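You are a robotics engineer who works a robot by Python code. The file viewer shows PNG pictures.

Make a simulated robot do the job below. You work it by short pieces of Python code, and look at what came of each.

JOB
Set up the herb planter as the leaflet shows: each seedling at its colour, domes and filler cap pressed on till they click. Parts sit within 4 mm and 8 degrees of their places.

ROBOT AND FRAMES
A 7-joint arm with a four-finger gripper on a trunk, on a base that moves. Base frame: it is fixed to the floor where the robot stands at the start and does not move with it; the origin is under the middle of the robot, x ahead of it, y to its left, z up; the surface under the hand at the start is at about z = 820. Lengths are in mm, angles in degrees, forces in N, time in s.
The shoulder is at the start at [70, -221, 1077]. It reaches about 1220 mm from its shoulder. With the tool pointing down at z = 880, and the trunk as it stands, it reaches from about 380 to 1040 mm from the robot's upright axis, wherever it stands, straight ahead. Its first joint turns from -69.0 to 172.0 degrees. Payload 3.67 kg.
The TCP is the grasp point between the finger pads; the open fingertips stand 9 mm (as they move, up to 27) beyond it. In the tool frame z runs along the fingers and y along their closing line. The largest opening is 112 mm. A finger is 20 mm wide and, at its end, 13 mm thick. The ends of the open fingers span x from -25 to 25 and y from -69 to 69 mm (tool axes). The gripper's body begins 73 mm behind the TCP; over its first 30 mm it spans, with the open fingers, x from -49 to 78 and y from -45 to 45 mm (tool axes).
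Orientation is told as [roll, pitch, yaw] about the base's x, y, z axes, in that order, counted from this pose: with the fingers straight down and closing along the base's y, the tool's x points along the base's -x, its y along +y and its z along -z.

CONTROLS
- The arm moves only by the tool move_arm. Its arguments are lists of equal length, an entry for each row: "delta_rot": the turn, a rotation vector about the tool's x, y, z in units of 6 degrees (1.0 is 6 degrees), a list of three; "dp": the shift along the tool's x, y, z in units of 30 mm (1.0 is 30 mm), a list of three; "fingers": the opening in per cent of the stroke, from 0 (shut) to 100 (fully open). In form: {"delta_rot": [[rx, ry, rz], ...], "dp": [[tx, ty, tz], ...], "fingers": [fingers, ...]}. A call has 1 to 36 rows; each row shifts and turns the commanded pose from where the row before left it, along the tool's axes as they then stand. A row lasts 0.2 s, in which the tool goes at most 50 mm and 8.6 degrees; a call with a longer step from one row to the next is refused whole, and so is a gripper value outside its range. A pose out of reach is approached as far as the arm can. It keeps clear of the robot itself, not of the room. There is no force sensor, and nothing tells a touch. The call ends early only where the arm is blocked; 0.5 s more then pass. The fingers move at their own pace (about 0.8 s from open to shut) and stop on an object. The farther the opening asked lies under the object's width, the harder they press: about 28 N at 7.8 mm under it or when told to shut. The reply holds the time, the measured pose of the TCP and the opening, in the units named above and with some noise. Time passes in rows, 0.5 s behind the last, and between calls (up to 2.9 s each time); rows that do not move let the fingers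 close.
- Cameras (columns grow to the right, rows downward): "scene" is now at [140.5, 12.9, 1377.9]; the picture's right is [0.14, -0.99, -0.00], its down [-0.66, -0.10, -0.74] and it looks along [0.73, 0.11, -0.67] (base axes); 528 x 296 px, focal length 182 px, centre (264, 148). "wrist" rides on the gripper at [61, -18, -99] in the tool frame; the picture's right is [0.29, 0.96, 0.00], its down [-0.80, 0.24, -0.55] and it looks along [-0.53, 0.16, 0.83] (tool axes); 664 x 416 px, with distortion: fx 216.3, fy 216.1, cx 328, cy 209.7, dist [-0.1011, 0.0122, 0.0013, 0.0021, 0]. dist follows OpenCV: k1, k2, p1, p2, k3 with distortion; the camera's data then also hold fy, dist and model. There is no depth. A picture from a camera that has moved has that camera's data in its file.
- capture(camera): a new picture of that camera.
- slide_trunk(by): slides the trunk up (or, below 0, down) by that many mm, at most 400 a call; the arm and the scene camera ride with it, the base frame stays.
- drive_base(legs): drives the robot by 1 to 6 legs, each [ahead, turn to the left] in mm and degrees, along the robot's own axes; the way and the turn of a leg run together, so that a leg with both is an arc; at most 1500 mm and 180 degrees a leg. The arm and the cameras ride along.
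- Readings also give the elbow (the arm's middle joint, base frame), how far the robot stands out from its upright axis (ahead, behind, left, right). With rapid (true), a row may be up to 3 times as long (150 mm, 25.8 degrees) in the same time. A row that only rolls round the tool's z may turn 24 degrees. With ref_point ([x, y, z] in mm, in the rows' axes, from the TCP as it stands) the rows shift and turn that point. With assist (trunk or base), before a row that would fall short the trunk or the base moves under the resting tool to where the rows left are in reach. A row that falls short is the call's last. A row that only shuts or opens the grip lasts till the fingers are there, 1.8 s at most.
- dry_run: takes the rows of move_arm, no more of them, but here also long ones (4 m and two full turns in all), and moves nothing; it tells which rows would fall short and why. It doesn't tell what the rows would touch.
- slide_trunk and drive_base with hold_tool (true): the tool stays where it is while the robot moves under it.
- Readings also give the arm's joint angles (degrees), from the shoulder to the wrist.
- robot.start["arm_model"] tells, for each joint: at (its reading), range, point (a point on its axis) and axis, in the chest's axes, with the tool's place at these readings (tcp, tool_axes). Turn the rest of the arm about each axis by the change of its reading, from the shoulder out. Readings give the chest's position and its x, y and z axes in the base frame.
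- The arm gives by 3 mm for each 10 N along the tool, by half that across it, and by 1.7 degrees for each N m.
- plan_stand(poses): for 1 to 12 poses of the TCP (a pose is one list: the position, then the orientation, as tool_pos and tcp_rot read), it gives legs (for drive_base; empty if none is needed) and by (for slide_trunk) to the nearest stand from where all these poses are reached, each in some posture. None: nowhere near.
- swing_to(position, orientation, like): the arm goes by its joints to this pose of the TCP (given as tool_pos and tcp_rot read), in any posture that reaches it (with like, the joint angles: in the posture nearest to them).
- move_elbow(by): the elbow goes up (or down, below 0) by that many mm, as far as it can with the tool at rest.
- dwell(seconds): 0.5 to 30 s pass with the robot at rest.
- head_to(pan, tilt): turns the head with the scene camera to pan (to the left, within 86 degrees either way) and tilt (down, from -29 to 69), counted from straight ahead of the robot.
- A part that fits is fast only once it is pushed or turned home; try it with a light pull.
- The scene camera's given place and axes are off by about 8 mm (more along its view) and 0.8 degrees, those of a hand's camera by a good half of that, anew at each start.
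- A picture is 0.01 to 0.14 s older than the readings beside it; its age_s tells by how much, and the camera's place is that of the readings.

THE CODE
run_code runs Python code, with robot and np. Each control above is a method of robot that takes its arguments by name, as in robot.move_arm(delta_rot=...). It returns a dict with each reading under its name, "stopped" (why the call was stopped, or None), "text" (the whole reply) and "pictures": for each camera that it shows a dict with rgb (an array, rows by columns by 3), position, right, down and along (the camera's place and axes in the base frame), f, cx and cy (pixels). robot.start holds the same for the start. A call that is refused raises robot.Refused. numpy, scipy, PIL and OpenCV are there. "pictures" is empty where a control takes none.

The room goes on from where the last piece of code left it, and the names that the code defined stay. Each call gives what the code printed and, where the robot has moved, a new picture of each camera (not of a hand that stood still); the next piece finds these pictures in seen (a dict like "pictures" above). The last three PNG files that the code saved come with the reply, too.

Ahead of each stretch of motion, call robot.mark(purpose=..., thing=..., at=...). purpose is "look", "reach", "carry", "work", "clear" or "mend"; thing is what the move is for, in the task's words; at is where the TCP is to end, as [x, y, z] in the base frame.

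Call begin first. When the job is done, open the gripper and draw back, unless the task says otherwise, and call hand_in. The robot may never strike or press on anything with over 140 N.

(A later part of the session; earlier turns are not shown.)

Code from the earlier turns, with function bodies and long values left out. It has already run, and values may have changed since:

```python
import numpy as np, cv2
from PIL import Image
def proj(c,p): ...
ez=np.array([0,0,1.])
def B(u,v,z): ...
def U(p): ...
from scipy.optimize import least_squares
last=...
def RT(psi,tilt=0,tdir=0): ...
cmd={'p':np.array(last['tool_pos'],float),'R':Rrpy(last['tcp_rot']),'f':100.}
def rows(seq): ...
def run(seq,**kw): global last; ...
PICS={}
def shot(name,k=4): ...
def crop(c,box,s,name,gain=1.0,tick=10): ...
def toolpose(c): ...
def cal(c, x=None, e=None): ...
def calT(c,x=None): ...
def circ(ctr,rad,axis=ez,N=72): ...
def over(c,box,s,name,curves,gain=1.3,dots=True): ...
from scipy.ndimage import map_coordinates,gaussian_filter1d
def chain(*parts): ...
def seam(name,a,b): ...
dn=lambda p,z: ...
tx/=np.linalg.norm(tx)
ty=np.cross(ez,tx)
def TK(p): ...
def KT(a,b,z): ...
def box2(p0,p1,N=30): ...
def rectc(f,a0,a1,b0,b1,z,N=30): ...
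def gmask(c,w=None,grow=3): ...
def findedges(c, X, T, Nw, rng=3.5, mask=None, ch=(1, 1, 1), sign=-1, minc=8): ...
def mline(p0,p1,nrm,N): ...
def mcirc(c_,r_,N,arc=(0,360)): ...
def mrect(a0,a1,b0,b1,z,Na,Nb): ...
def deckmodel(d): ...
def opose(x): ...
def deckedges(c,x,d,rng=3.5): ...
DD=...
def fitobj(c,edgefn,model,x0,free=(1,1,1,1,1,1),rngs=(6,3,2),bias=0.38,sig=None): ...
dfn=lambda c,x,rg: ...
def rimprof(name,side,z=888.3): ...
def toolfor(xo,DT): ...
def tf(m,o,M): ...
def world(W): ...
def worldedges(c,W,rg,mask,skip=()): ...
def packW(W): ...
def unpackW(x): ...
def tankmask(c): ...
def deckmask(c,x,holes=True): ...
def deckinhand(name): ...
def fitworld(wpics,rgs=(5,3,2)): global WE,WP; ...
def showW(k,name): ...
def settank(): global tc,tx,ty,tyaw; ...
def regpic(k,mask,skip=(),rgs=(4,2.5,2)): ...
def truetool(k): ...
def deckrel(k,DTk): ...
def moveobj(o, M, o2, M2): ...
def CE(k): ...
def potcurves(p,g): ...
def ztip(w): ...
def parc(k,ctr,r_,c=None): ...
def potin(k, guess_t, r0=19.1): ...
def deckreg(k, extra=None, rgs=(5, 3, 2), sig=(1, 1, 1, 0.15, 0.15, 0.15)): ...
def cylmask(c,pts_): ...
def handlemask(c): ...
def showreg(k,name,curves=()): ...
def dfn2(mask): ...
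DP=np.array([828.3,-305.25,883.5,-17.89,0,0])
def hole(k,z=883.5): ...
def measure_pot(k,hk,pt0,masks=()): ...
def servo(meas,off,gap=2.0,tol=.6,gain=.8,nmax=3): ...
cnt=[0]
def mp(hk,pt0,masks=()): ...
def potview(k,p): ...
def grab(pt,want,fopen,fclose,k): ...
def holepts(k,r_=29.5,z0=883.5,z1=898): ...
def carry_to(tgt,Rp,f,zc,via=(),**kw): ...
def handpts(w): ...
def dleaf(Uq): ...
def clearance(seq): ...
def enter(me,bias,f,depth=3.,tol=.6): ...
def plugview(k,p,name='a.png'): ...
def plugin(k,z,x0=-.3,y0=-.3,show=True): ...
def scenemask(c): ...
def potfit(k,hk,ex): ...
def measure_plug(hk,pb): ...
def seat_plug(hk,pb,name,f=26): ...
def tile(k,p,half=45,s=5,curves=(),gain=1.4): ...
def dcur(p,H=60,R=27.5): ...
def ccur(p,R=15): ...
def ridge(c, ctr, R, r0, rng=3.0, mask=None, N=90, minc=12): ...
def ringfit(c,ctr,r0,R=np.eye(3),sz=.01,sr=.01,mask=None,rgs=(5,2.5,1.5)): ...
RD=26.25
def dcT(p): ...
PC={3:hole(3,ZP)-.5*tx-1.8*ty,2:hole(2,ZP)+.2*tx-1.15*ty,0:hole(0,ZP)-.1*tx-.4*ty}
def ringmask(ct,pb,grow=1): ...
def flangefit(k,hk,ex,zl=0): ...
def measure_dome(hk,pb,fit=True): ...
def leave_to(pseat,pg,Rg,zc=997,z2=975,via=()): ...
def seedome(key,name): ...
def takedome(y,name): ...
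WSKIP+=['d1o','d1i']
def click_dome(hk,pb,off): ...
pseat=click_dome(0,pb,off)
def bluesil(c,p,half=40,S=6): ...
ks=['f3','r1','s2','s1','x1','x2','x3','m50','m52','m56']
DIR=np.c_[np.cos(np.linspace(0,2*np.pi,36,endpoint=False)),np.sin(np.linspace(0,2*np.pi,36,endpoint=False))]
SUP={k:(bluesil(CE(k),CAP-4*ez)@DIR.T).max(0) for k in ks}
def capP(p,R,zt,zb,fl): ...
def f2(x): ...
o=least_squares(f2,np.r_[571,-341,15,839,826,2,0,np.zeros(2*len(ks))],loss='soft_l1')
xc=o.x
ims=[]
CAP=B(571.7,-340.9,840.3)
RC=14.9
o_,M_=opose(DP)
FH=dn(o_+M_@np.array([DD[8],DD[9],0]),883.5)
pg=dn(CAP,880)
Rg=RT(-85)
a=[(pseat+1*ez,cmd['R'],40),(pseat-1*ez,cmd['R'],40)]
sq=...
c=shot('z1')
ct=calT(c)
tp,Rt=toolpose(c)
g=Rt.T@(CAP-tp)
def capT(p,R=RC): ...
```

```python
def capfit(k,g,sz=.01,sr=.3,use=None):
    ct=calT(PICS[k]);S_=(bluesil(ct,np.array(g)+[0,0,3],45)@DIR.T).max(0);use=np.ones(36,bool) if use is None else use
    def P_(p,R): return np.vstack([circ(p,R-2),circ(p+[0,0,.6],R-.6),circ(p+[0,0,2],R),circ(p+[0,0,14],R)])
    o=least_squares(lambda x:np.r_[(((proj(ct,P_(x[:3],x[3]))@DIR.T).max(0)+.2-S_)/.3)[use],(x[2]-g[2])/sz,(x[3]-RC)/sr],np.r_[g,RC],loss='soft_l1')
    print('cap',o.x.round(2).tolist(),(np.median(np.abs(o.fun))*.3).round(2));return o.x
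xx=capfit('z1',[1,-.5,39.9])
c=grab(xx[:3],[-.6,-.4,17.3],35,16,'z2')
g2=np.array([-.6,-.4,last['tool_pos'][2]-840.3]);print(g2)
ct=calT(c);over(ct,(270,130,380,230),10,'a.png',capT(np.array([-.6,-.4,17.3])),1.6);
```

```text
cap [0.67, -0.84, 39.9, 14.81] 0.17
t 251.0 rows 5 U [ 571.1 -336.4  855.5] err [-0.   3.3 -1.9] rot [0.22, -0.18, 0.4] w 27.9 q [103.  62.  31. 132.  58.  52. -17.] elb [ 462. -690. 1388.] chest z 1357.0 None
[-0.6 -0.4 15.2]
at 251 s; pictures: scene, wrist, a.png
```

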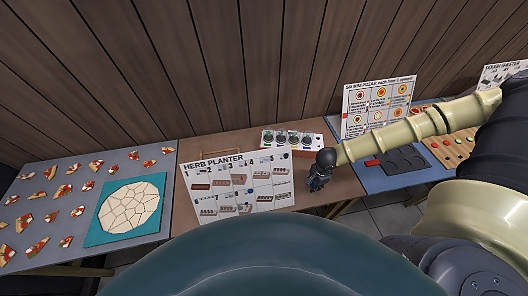

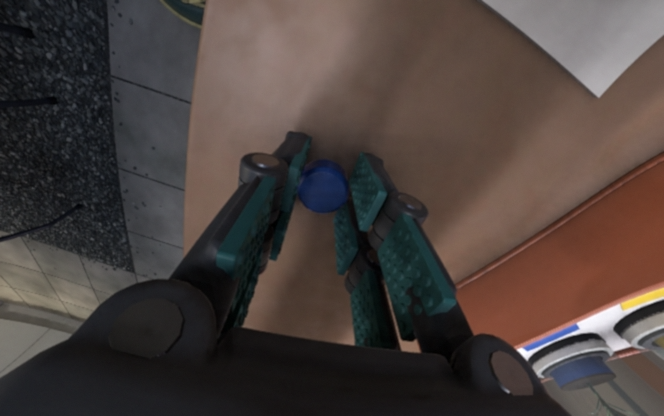

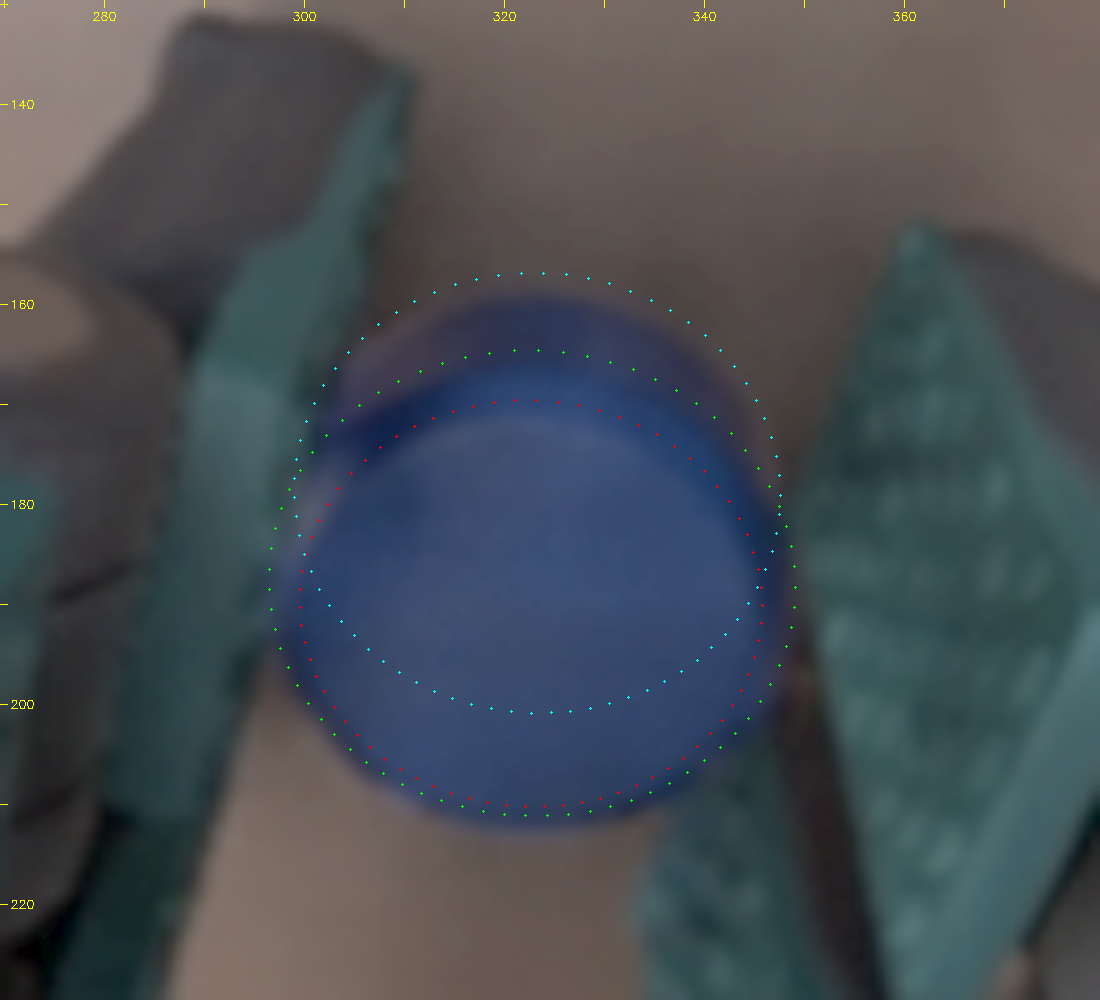

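```python
for k in('z1','z2'):
    try:
        regpic(k,gmask(PICS[k]),WSKIP);tp,Rt=truetool(k);print(k,'true TCP',U(tp),'cmd',U(PICS[k]['cmd']['p']))
    except Exception as e: print(k,e)
use=np.abs(DIR[:,0])<.9
for z in(15.3,16,17): capfit('z2',[-1,-.4,z],sr=.1,use=use)
capfit('z2',[-1,-.4,16],sz=2,sr=.1,use=use)
for ps in(-98,-101,-104,-108):
    R_=RT(ps);T_=np.array([TK(FH+R_@np.array([x+1,y,0])) for x in(-25,25) for y in(-27.5,27.5)])
    P_=np.array([(x+1,s*y,0) for x in np.linspace(-27,27,10) for y in np.linspace(14,40,14) for s in(1,-1)])@R_.T+FH
    print(ps,'rim gap a,b',(165.8-T_[:,0].max()).round(1),(61-T_[:,1].max()).round(1),'dome gap',(np.linalg.norm((P_-PC[3])[:,:2],axis=1).min()-27.8).round(1))
```

```text
reg z1 [1.69, 0.61, 1.51, 0.05, 0.1, 0.02] 35 0.11
z1 true TCP [ 573.7 -341.3  881.4] cmd [ 571.7 -340.9  880. ]
reg z2 [0.74, 1.02, -0.09, 0.04, 0.09, 0.03] 28 0.11
z2 true TCP [ 574.  -338.7  857.4] cmd [ 571.2 -339.7  857.4]
cap [-9.04, 2.31, 15.3, 33.04] 2.54
cap [-9.23, 2.26, 16.0, 33.18] 2.44
cap [-9.14, 2.62, 17.0, 33.36] 1.55
cap [24.41, -6.62, -41.39, 15.13] 2.38
-98 rim gap a,b 0.1 1.3 dome gap 11.0
-101 rim gap a,b 1.4 2.3 dome gap 9.9
-104 rim gap a,b 2.7 3.4 dome gap 8.6
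-108 rim gap a,b 4.3 4.9 dome gap 6.7
at 251 s; pictures: none, as the robot has not moved
```

```python
def bluesil(c,p,half=40,S=6):
    q=proj(c,p[None])[0].round().astype(int);x0=max(q[0]-half,0);y0=max(q[1]-half,0)
    im=c['rgb'][y0:q[1]+half,x0:q[0]+half].astype(np.float32);im=cv2.resize(im,None,fx=S,fy=S,interpolation=cv2.INTER_CUBIC)
    s=(im[...,2]-np.maximum(im[...,1],im[...,0]))/(im[...,2]+im[...,1]+10);m=(s>.05).astype(np.uint8)
    n_,lab=cv2.connectedComponents(m);m=lab==lab[(q[1]-y0)*S,(q[0]-x0)*S]
    yy,xx=np.nonzero(m);return cv2.convexHull(np.c_[(xx+.5)/S-.5+x0,(yy+.5)/S-.5+y0].astype(np.float32))[:,0]
capfit('z1',[1,-.5,40.5],sr=.5)
for z in(15.3,16,17): xx=capfit('z2',[-1,-.4,z],sr=.5)
xx=capfit('z2',[-1,-.4,16.5],sr=.5)
over(ct,(270,130,380,230),10,'a.png',capT(xx[:3],xx[3]),1.6);
```

```text
cap [0.43, -0.78, 40.5, 14.94] 0.18
cap [-2.35, -0.43, 15.3, 16.12] 0.8
cap [-2.71, -0.35, 16.0, 16.22] 0.8
cap [-3.22, -0.23, 17.0, 16.37] 0.84
cap [-2.96, -0.29, 16.5, 16.3] 0.82
at 251 s; pictures: a.png
```

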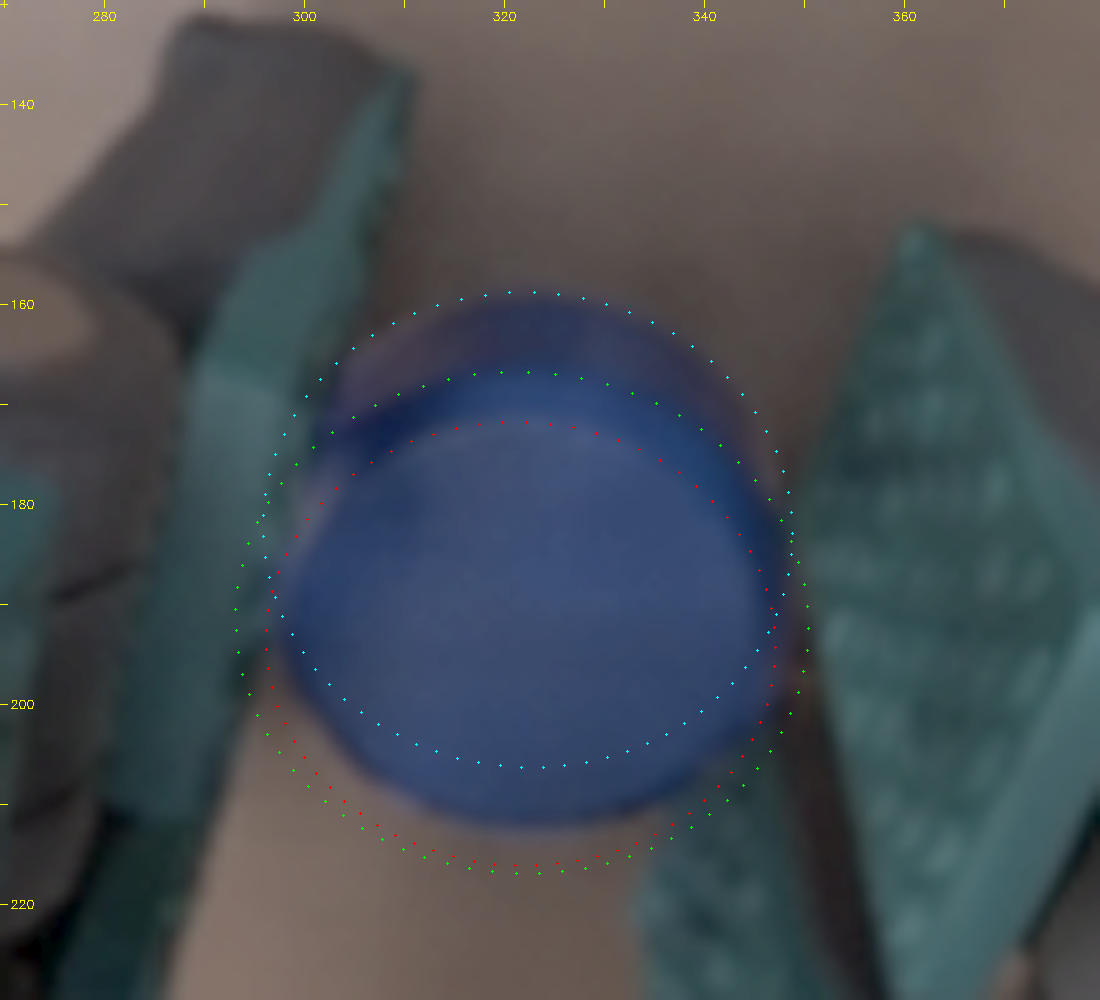

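```python
ctop=np.array([-1.3,-.4,16.3]);pb=ctop+[0,0,20.3]
Rp=RT(-104)
tgt=FH+8*ez-Rp@pb-B(1.0,1.0,-.8)
p0=cmd['p'].copy()
sq=chain(('go',[(dn(p0,915),None,None),(B(725,-435,985),RT(-98),None),(dn(tgt,992),Rp,None),(tgt+ez*10,Rp,None)],dict(blend=24)),[(tgt+ez*3.5,Rp,16),(tgt,Rp,16)])
clearance(sq)
mn=1e9
for p,R,f in sq:
    H=handpts(28)@R.T+p;m=H[:,2]<958
    if m.any(): mn=min(mn,min(np.linalg.norm((H[m]-PC[k])[:,:2],axis=1).min()-27.8 for k in range(4)))
    print(U(p).round(),end=' ')
print('dome gap',mn);assert mn>6
robot.mark(purpose="carry",thing="filler cap",at=(tgt-14*ez).tolist())
run(sq)
c=shot('z3');ct=calT(c)
over(ct,(270,130,380,230),10,'a.png',capT(ctop),1.3);
```

```text
leaflet: hand (np.float64(32.0), 0, [80.0, 3.0, -80.0]) arm (88, 0) wall 170 q end [111.  57.  37. 104.  94.  53. -36.] rows 13
[ 571. -340.  875.] [ 576. -342.  911.] [ 605. -360.  930.] [ 636. -380.  945.] [ 668. -400.  959.] [ 700. -419.  974.] [ 734. -435.  985.] [ 774. -441.  989.] [ 810. -445.  981.] [ 812. -445.  953.] [ 812. -445.  939.] [ 812. -445.  932.] [ 812. -445.  929.] dome gap 9.54320721912148
t 254.2 rows 13 U [ 813.7 -442.2  926.9] err [ 1.2  3.  -2. ] rot [0.24, -0.27, 0.5] w 27.9 q [111.  57.  37. 104.  94.  53. -36.] elb [ 496. -664. 1435.] chest z 1354.8 None
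at 254 s; pictures: scene, wrist, a.png
```

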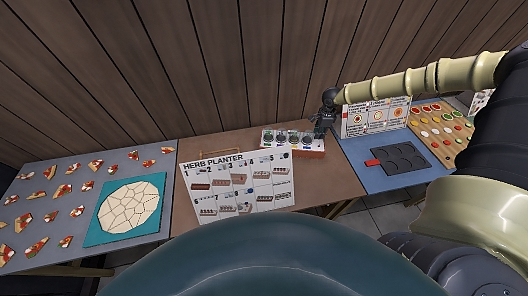

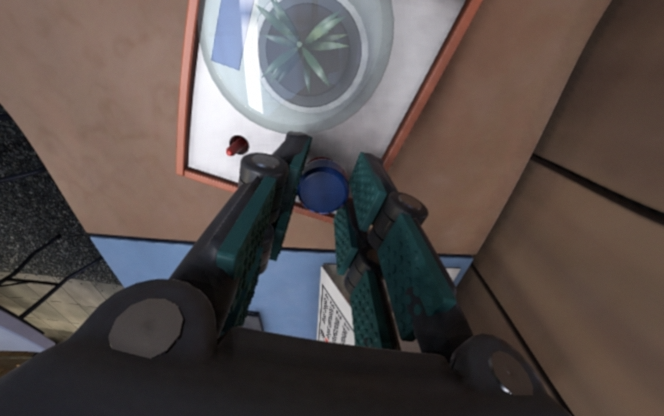

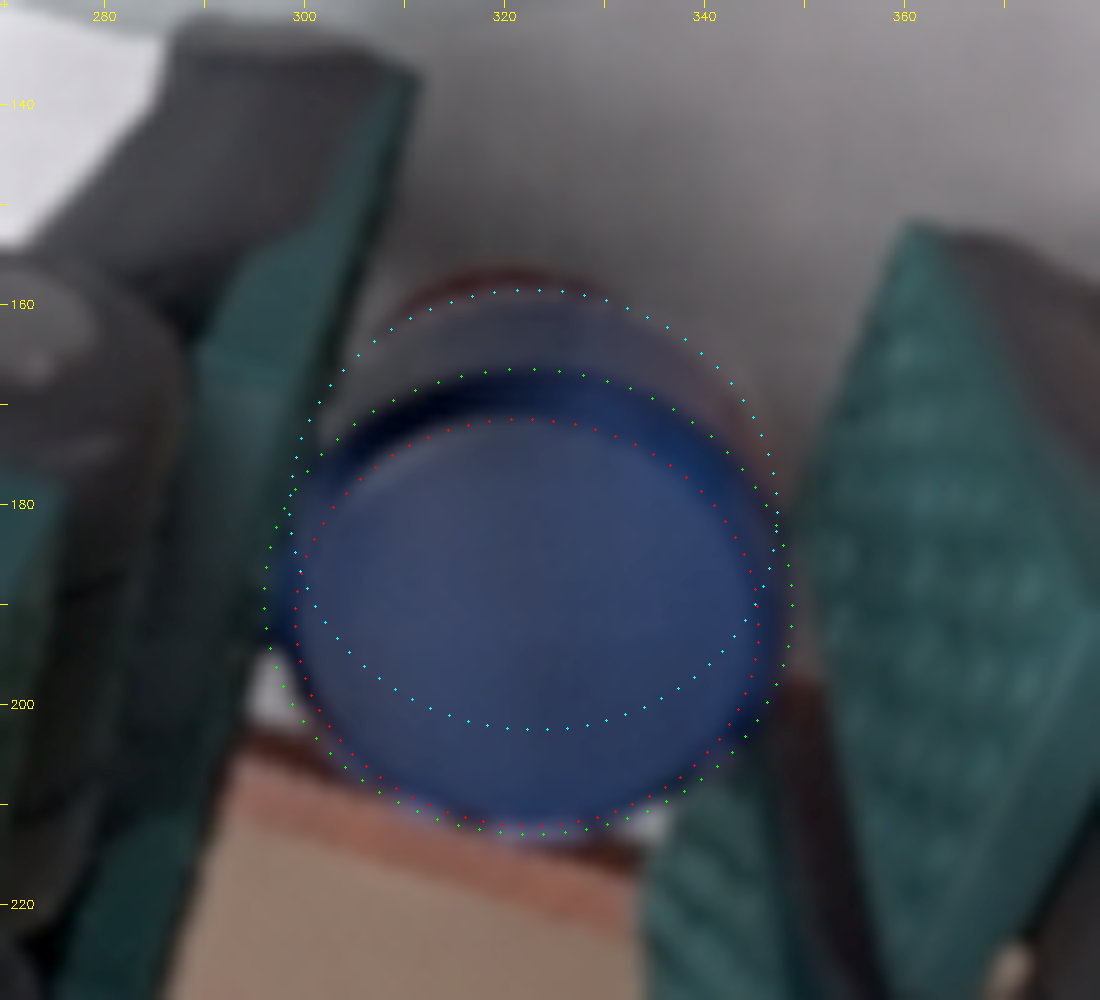

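```python
def measure_cap(fit=True):
    cnt[0]+=1;k='m%d'%cnt[0];c=shot(k,4);ct=calT(c)
    ex=cylmask(ct,[circ(ctop,RC-1),circ(ctop+[0,0,13],RC-1)])
    deckreg(k,ex|scenemask(cal(c)),sig=(1.5,1.5,1.5,.15,.15,.15))
    ce=CE(k);tp,Rt=truetool(k);fh=FH.copy()
    if fit:
        p=np.zeros(2);a0=np.degrees(np.arctan2(*(ce['position']-FH)[1::-1]))
        for rg in(2.5,1.5):
            X,T,Nw=mcirc(FH+[*p,0],DD[10],40,(a0-38,a0+30));i,q,nn=findedges(ce,X,T,Nw,rg,None,(0,1,1),1,3)
            o=least_squares(lambda y:np.r_[(((q-proj(ce,X[i]-[*p,0]+[*y,0]))*nn).sum(1)+.35)/.4,y/1.],p,loss='cauchy');p=o.x
        print(' hole off from model',np.array([np.r_[p,0]@tx,np.r_[p,0]@ty]).round(2).tolist(),len(q));fh=FH+[*p,0]
    off=tp+Rt@pb-FH;o2=tp+Rt@pb-fh
    print(' off(a,b,z) model',np.array([off@tx,off@ty,off[2]]),'arc',np.array([o2@tx,o2@ty]),'true-cmd',U(tp-cmd['p']))
    over(ce,(280,135,370,225),11,'a.png',[circ(FH,DD[10]),circ(fh,DD[10]),circ(tp+Rt@pb,11)],1.6)
    return off,o2
off,o2=measure_cap()
showreg('m%d'%cnt[0],'b.png')
```

```text
reg m64 [-0.77, 0.28, 0.82, 0.05, 0.03, 0.05] 5 48 0.1
 hole off from model [-0.83, -0.48] 38
 off(a,b,z) model [-1.5  0.5  8.1] arc [-0.7  1. ] true-cmd [ 1.8  2.1 -0.7]
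at 254 s; pictures: a.png, b.png
```

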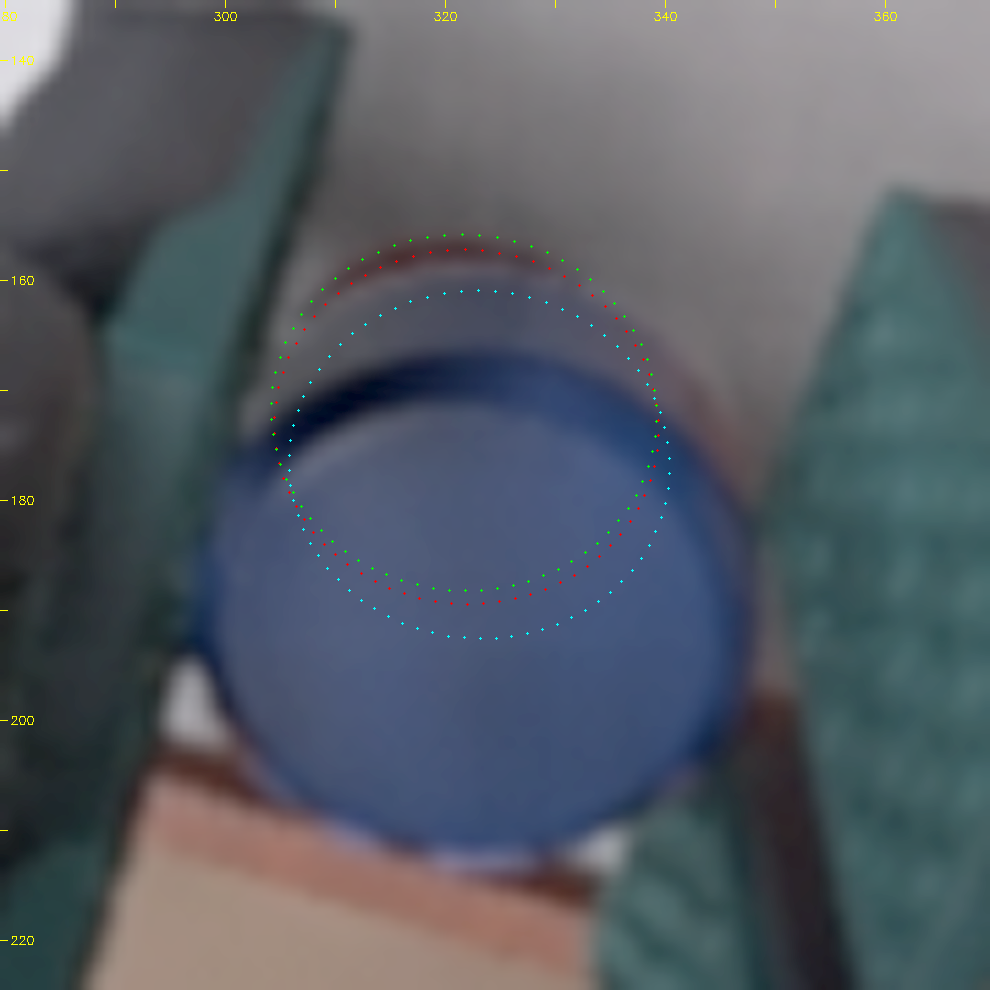

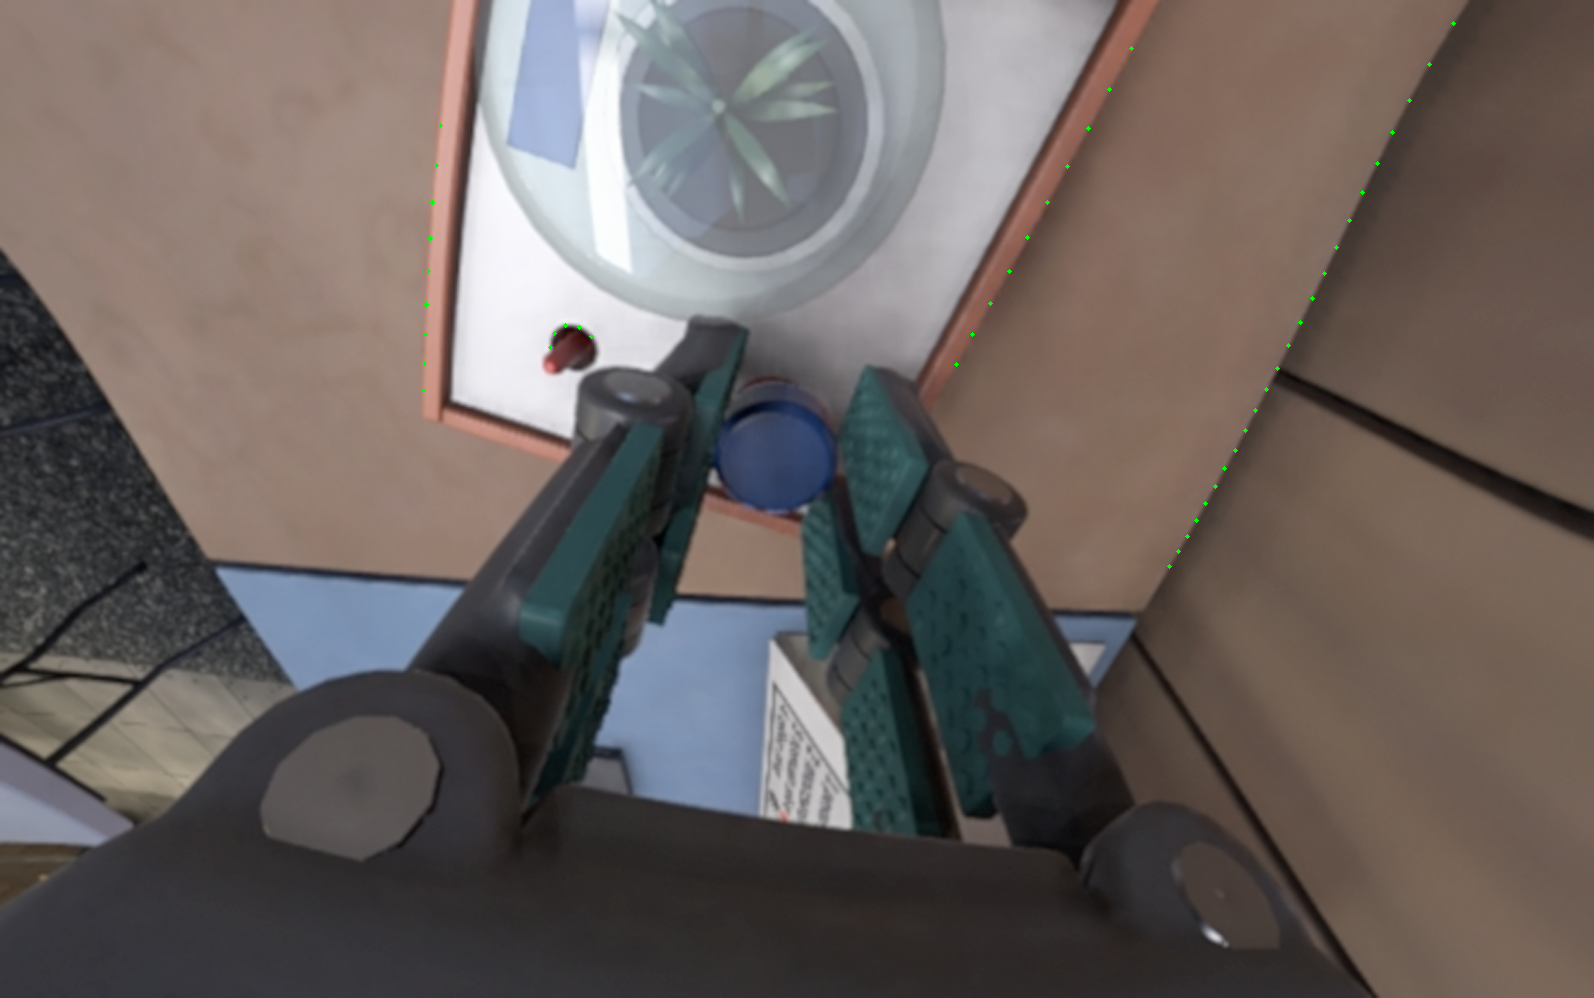

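```python
bias=(off-o2)*.65     # model minus best guess
e=off-bias;print(e@tx,e@ty)
p0=cmd['p'].copy();d=-dn(e,0)*.7;h=off[2]-2.2
run([(p0+d*.7-ez*h*.55,cmd['R'],16),(p0+d-ez*h,cmd['R'],16)])
off,_=measure_cap(False);e=off-bias;print('best guess',e@tx,e@ty,e[2])
```

```text
-0.9468239170124949 0.784923269911
t 255.1 rows 2 U [ 812.7 -442.6  922.9] err [ 1.   3.  -0.1] rot [0.39, -0.1, 0.5] w 27.9 q [110.  57.  37. 104.  94.  52. -36.] elb [ 495. -663. 1434.] chest z 1354.8 None
reg m65 [-1.3, 0.74, 0.31, -0.02, 0.07, 0.12] 5 48 0.1
 off(a,b,z) model [-1.  -0.9  3. ] arc [-1.  -0.9] true-cmd [1.1 2.5 0.1]
best guess -0.504981236170491 -0.5738879817076712 2.971404598343838
at 255 s; pictures: scene, wrist, a.png
```

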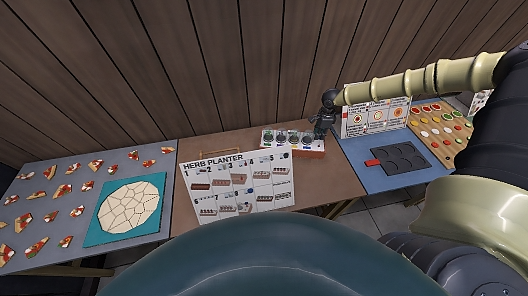

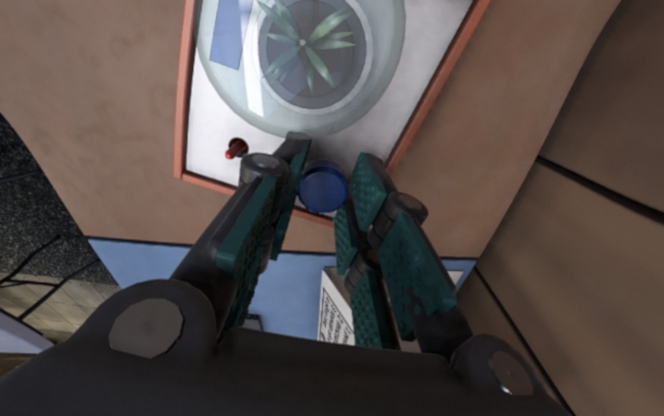

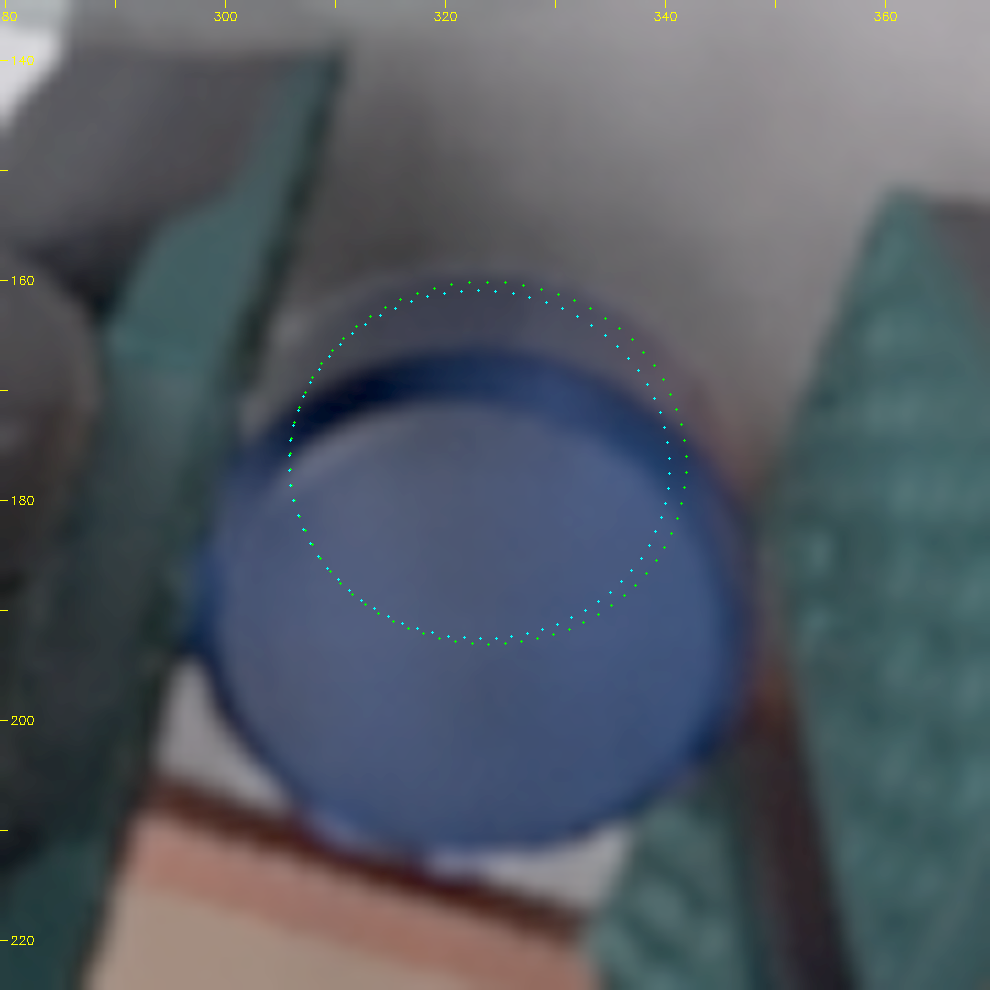

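```python
p0=cmd['p'].copy();d=-dn(e,0)*.45;h=off[2]+3.5
robot.mark(purpose="work",thing="filler cap into the filler hole",at=(p0-(off[2]+7)*ez).tolist())
run([(p0+d-ez*h*.3,cmd['R'],16),(p0+d-ez*h*.7,cmd['R'],16),(p0+d-ez*h,cmd['R'],16)])
off,_=measure_cap(False);e=off-bias;print('best guess',e@tx,e@ty,e[2]);kc1='m%d'%cnt[0]
```

```text
t 256.2 rows 3 U [ 812.6 -442.8  915.7] err [ 0.7  3.1 -0.8] rot [0.36, -0.19, 0.3] w 27.9 q [110.  56.  37. 103.  94.  52. -36.] elb [ 499. -665. 1430.] chest z 1354.8 None
reg m66 [-0.4, 1.94, 1.02, -0.05, 0.16, 0.11] 5 45 0.1
 off(a,b,z) model [-0.6 -0.2 -3.7] arc [-0.6 -0.2] true-cmd [ 1.5  2.1 -0.1]
best guess -0.03171025162135774 0.12958709823754916 -3.7065121903382305
at 256 s; pictures: scene, wrist, a.png
```

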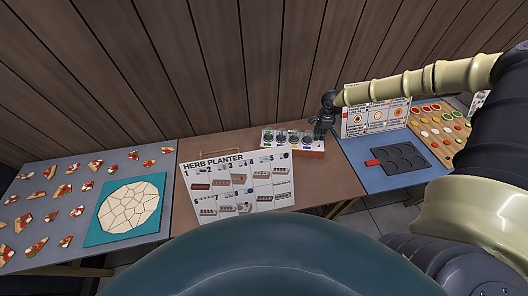

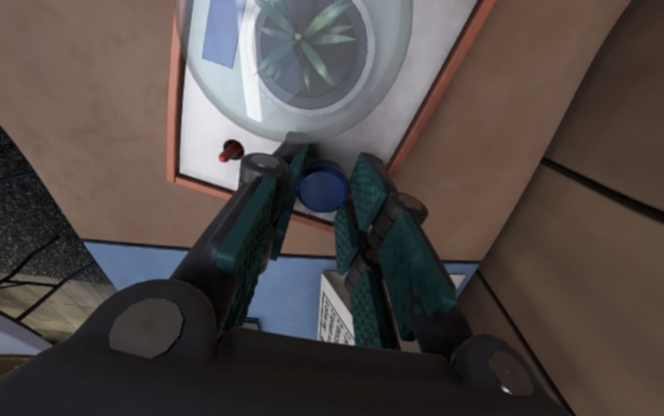

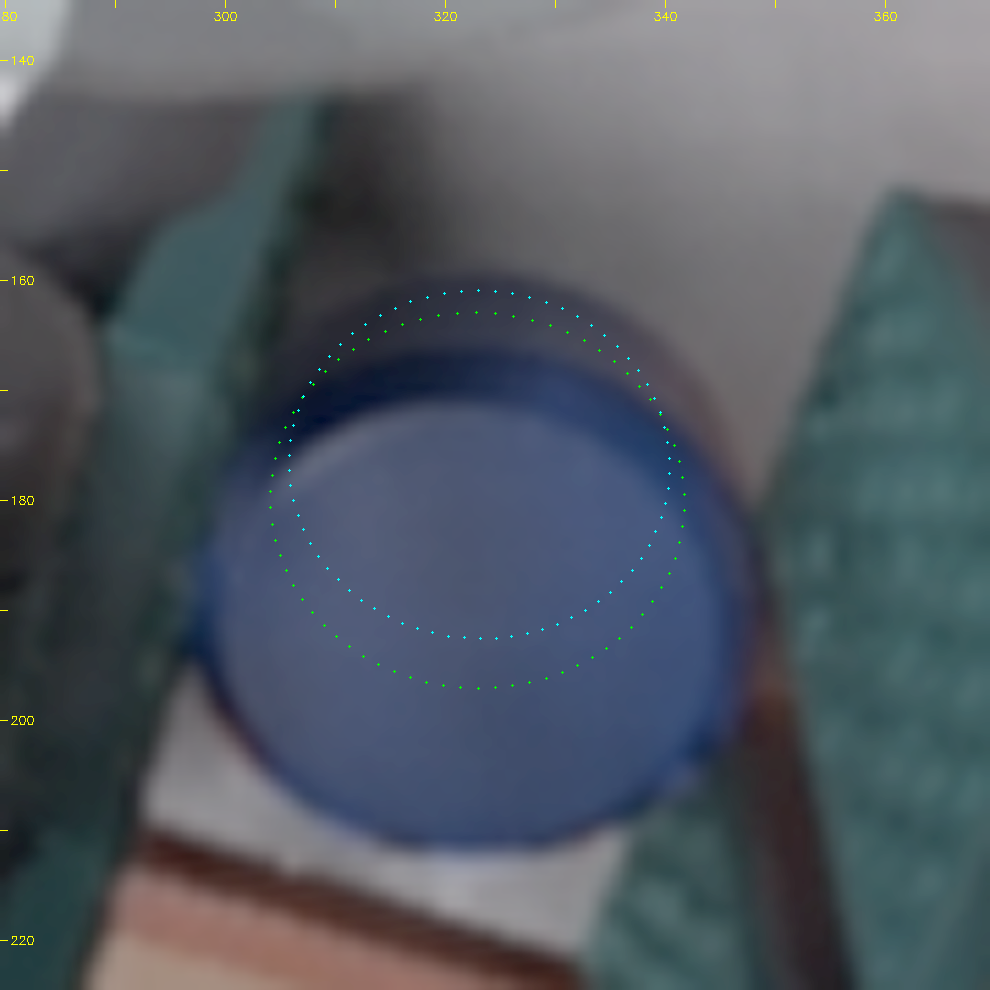

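```python
p1=cmd['p'].copy();o1=off.copy();D=11.3
robot.mark(purpose="work",thing="press the filler cap till it clicks",at=(p1-3.8*ez).tolist())
run([(p1-ez*D*z,cmd['R'],16) for z in(.3,.6,.85,1)])
off,_=measure_cap(False);kc2='m%d'%cnt[0]
Image.fromarray(np.hstack([crop(PICS[k],(270,130,380,240),7,None,1.6) for k in(kc1,kc2)])).save('b.png')
```

```text
t 257.0 rows 4 U [ 811.4 -442.6  913.3] err [-0.5  3.3  8.1] rot [0.15, -0.24, 0.4] w 27.9 q [109.  56.  37. 103.  93.  52. -36.] elb [ 502. -660. 1430.] chest z 1354.7 None
reg m67 [-0.54, 0.53, 0.91, -0.03, 0.05, 0.02] 2 42 0.07
 off(a,b,z) model [ 0.8 -0.6 -6. ] arc [ 0.8 -0.6] true-cmd [0.7 1.1 8.9]
at 257 s; pictures: scene, wrist, a.png, b.png
```

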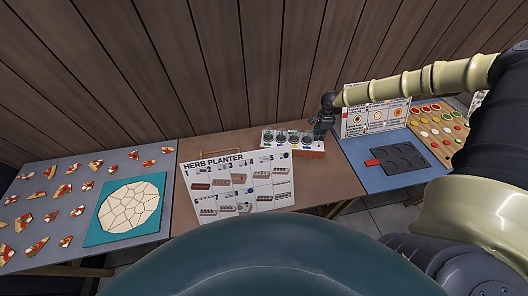

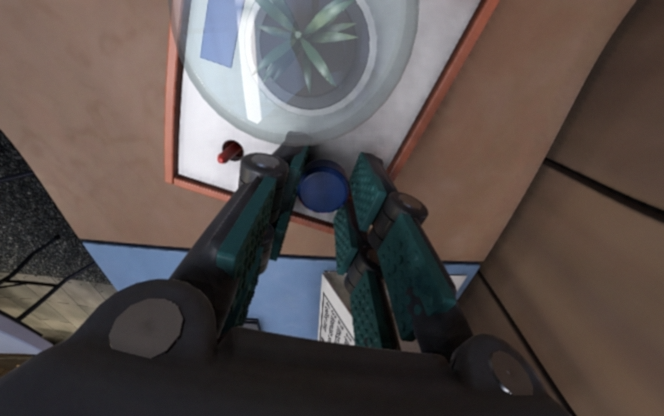

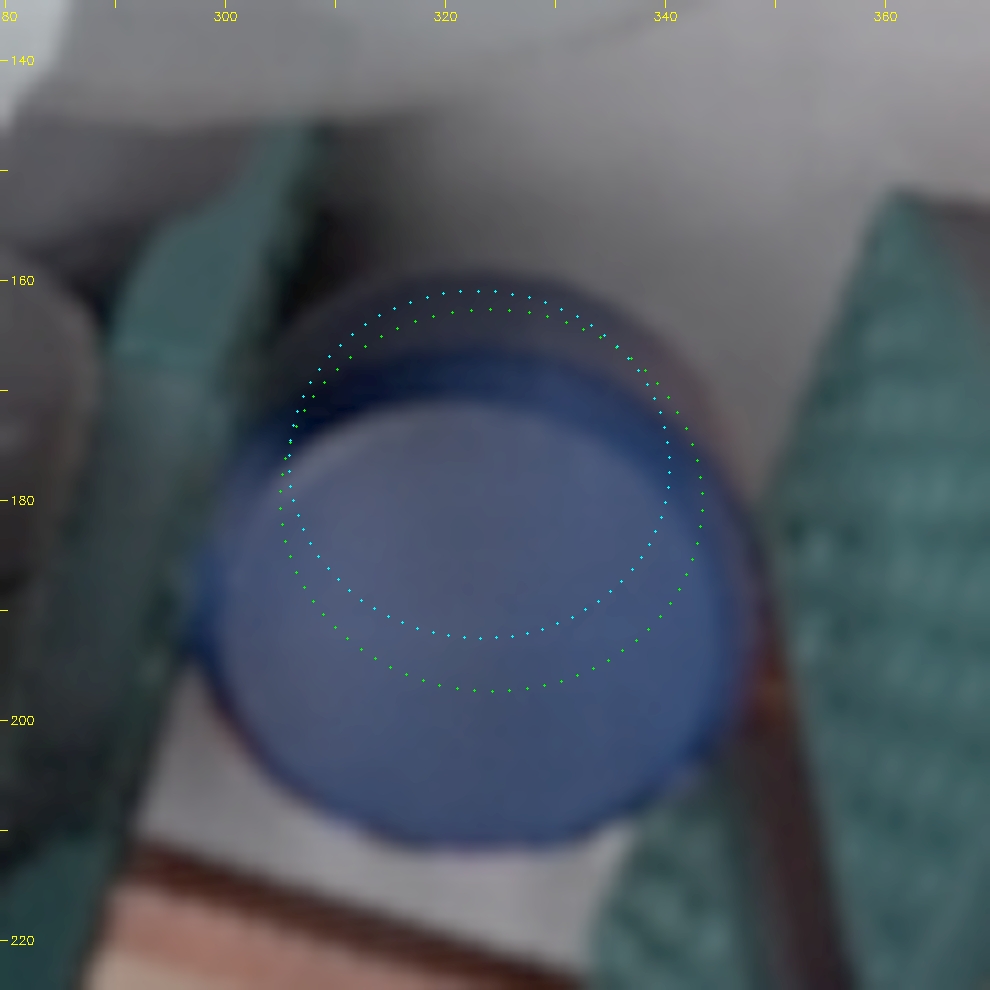

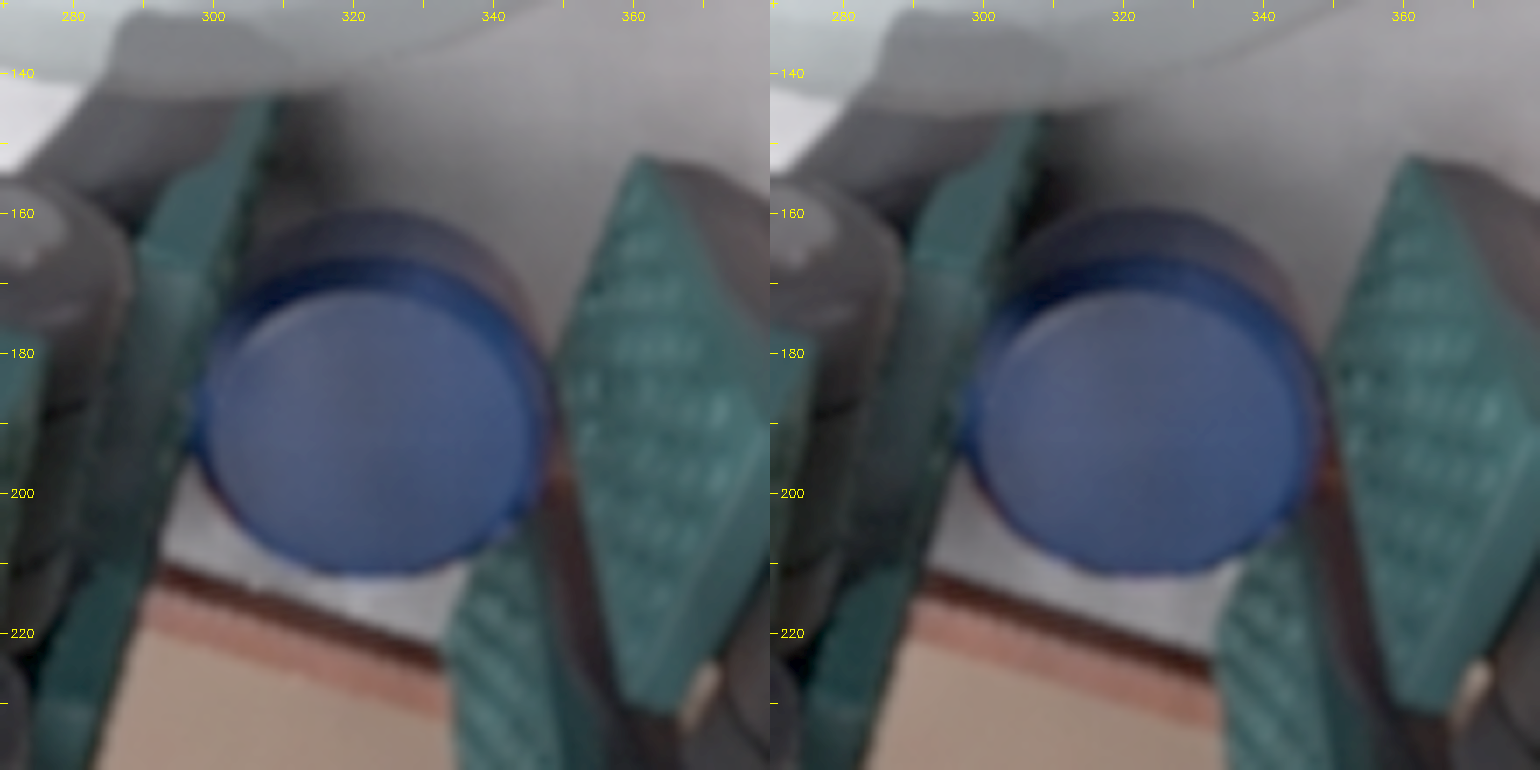

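```python
pseat=dn(p1,p1[2]+(off[2]-o1[2]))
robot.mark(purpose="work",thing="light pull on the filler cap",at=(pseat+3.5*ez).tolist())
run([(pseat-3*ez,cmd['R'],16),(pseat+1.5*ez,cmd['R'],16),(pseat+3.5*ez,cmd['R'],16)])
off,_=measure_cap(False);kc3='m%d'%cnt[0]
Image.fromarray(np.vstack([crop(PICS[k],(160,60,420,240),3,None,1.4) for k in(kc1,kc2,kc3)])).save('b.png')
def track(k0,k1,box):
    x0,y0,x1,y1=box;a=PICS[k0]['rgb'][y0:y1,x0:x1].astype(np.float32).mean(2);b=PICS[k1]['rgb'][y0:y1,x0:x1].astype(np.float32).mean(2)
    W=np.eye(2,3,dtype=np.float32);cv2.findTransformECC(a,b,W,cv2.MOTION_TRANSLATION,(3,200,1e-6),None,1);return W[:,2].round(2).tolist()
for nm,box in(('blue label corner',(196,50,245,80)),('leaf',(310,5,360,45)),('float hole',(215,135,244,170)),('tank corner',(155,160,185,195)),('cap',(305,160,345,215))):
    print(nm,'in->pressed',track(kc1,kc2,box),'pressed->pulled',track(kc2,kc3,box))
```

```text
t 258.0 rows 3 U [ 813.6 -443.1  916.4] err [ 1.7  2.8 -1.4] rot [0.07, -0.12, 0.4] w 27.9 q [110.  56.  36. 103.  94.  52. -36.] elb [ 502. -664. 1429.] chest z 1354.7 None
reg m68 [-0.94, 0.61, 0.44, -0.07, 0.01, 0.09] 2 42 0.09
 off(a,b,z) model [-0.1  0.2 -4.2] arc [-0.1  0.2] true-cmd [ 1.7  1.7 -1.9]
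blue label corner in->pressed [-1.2400000095367432, -0.6499999761581421] pressed->pulled [-0.17000000178813934, -0.7900000214576721]
leaf in->pressed [0.8500000238418579, -2.0899999141693115] pressed->pulled [0.0, -1.6799999475479126]
float hole in->pressed [-0.8199999928474426, 0.8100000023841858] pressed->pulled [-0.23999999463558197, -0.27000001072883606]
tank corner in->pressed [-1.559999942779541, 1.0700000524520874] pressed->pulled [-0.2800000011920929, -0.20999999344348907]
cap in->pressed [0.10999999940395355, 0.029999999329447746] pressed->pulled [-0.11999999731779099, -0.11999999731779099]
at 258 s; pictures: scene, wrist, a.png, b.png
```

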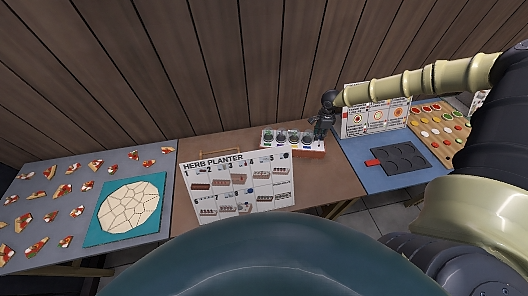

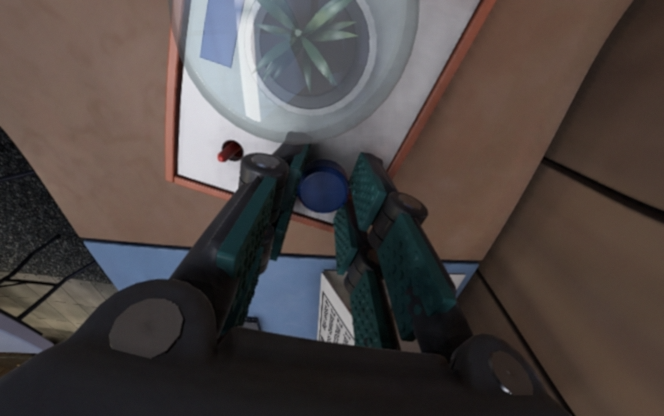

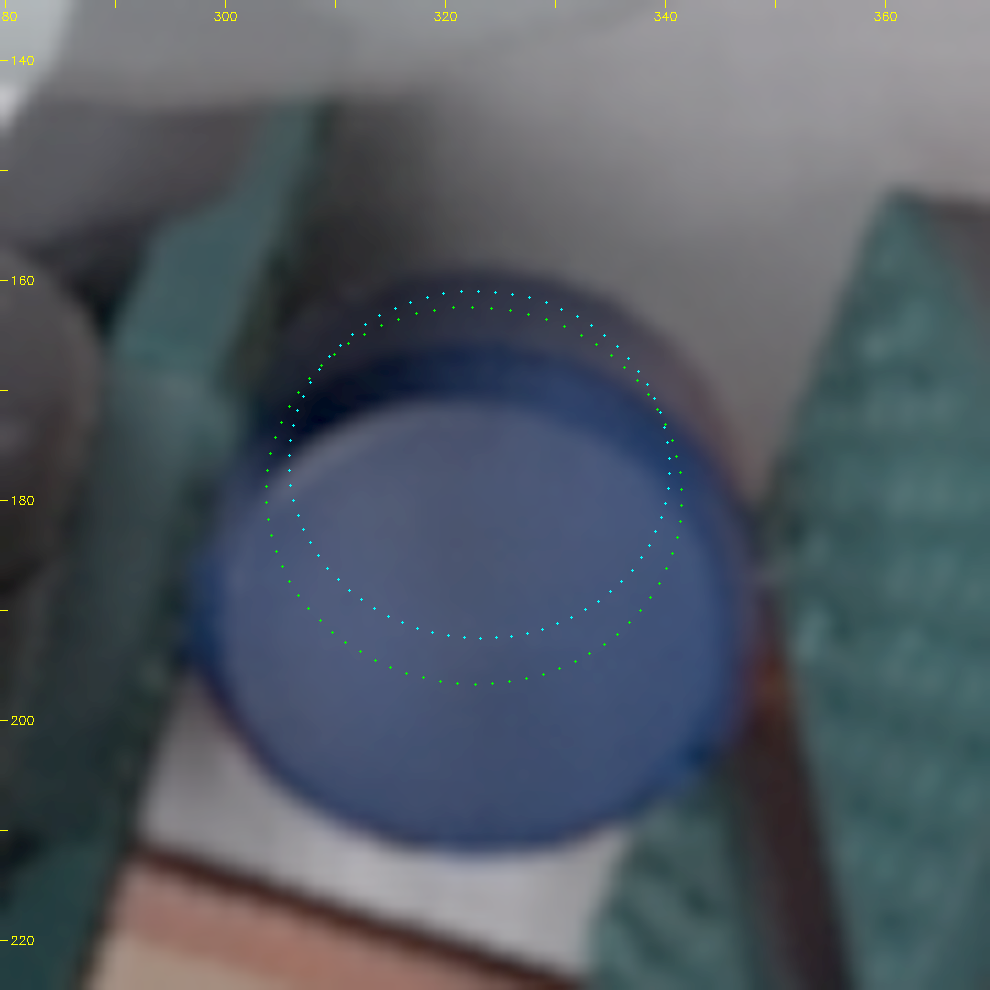

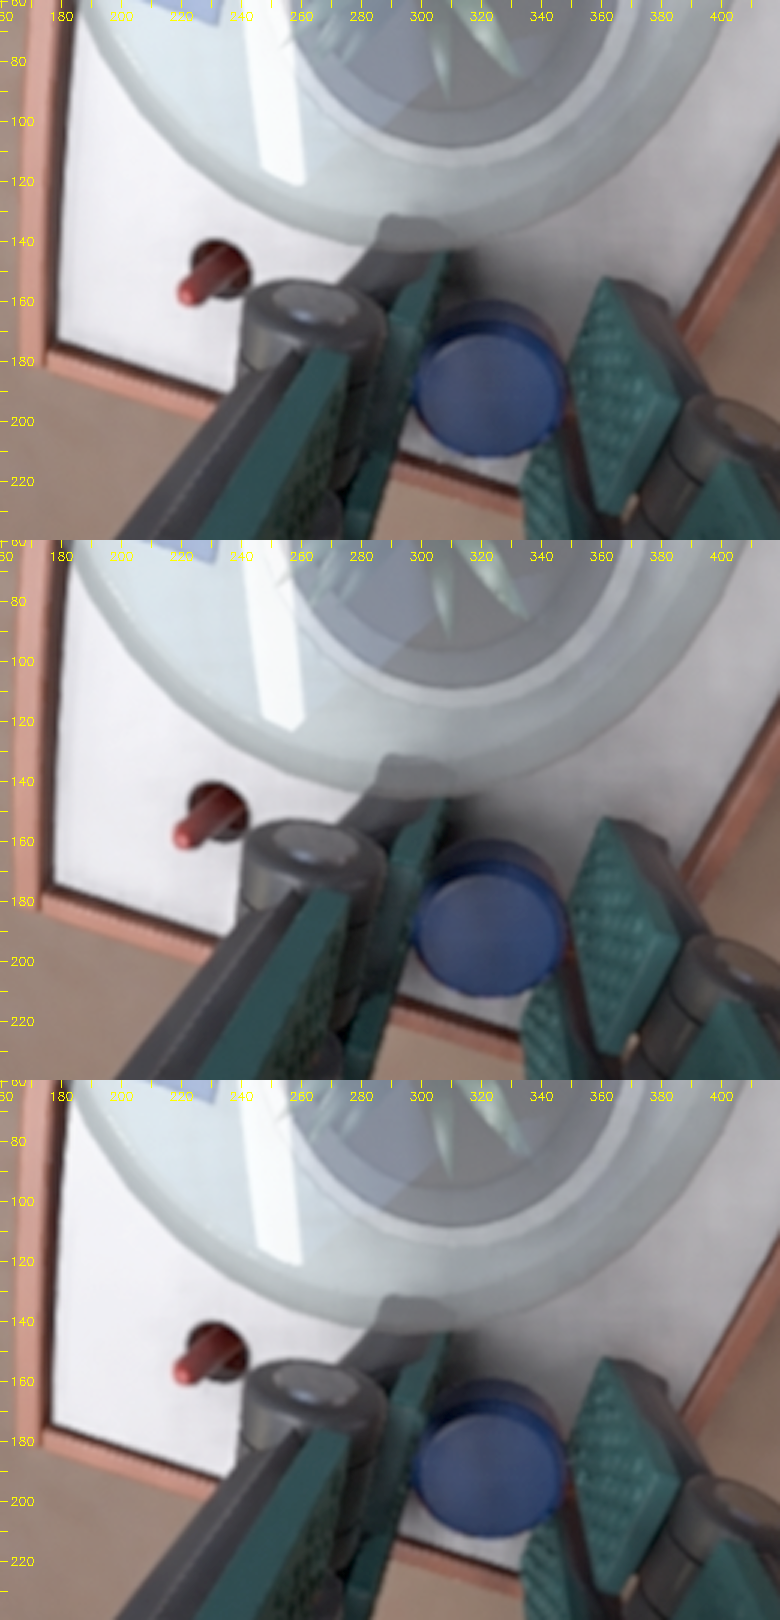

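```python
def edgepos(k,row,x0,x1,sign,ch=(1,1,1)):
    g=(PICS[k]['rgb'].astype(float)@np.array(ch,float))[row-3:row+4].mean(0);xs=np.arange(x0,x1,.05)
    v=map_coordinates(g,[xs],order=3);G=sign*np.gradient(gaussian_filter1d(v,8));return round(float(xs[G.argmax()]),2)
for k in(kc1,kc2,kc3):
    # widths in px across the tank's rim (fixed) and across the deck's white top
    r=100
    a=edgepos(k,r,164,176,1,(1,0,0));b=edgepos(k,r,428,446,-1,(1,0,0))
    c_=edgepos(k,r,177,188,1,(0,0,1));d_=edgepos(k,r,415,432,-1,(0,0,1))
    y,nq,rs=ringfit(calT(PICS[k]),toolpose(PICS[k])[1].T@(dn(PC[3],895.6)-truetool(k)[0]),RD,sz=5,rgs=(3,2))
    print(k,'rim',a,b,round(b-a,2),'deck',c_,d_,round(d_-c_,2),'dome ring in tool',y.round(2).tolist(),nq)
```

```text
m66 rim 167.4 437.4 270.0 deck 182.3 422.5 240.2 dome ring in tool [62.22, -25.06, 21.68, 26.25] 51
m67 rim 165.25 440.75 275.5 deck 180.6 424.95 244.35 dome ring in tool [62.59, -24.73, 19.21, 26.25] 51
m68 rim 165.95 437.4 271.45 deck 180.05 424.55 244.5 dome ring in tool [62.76, -24.85, 19.13, 26.25] 49
at 258 s; pictures: none, as the robot has not moved
```

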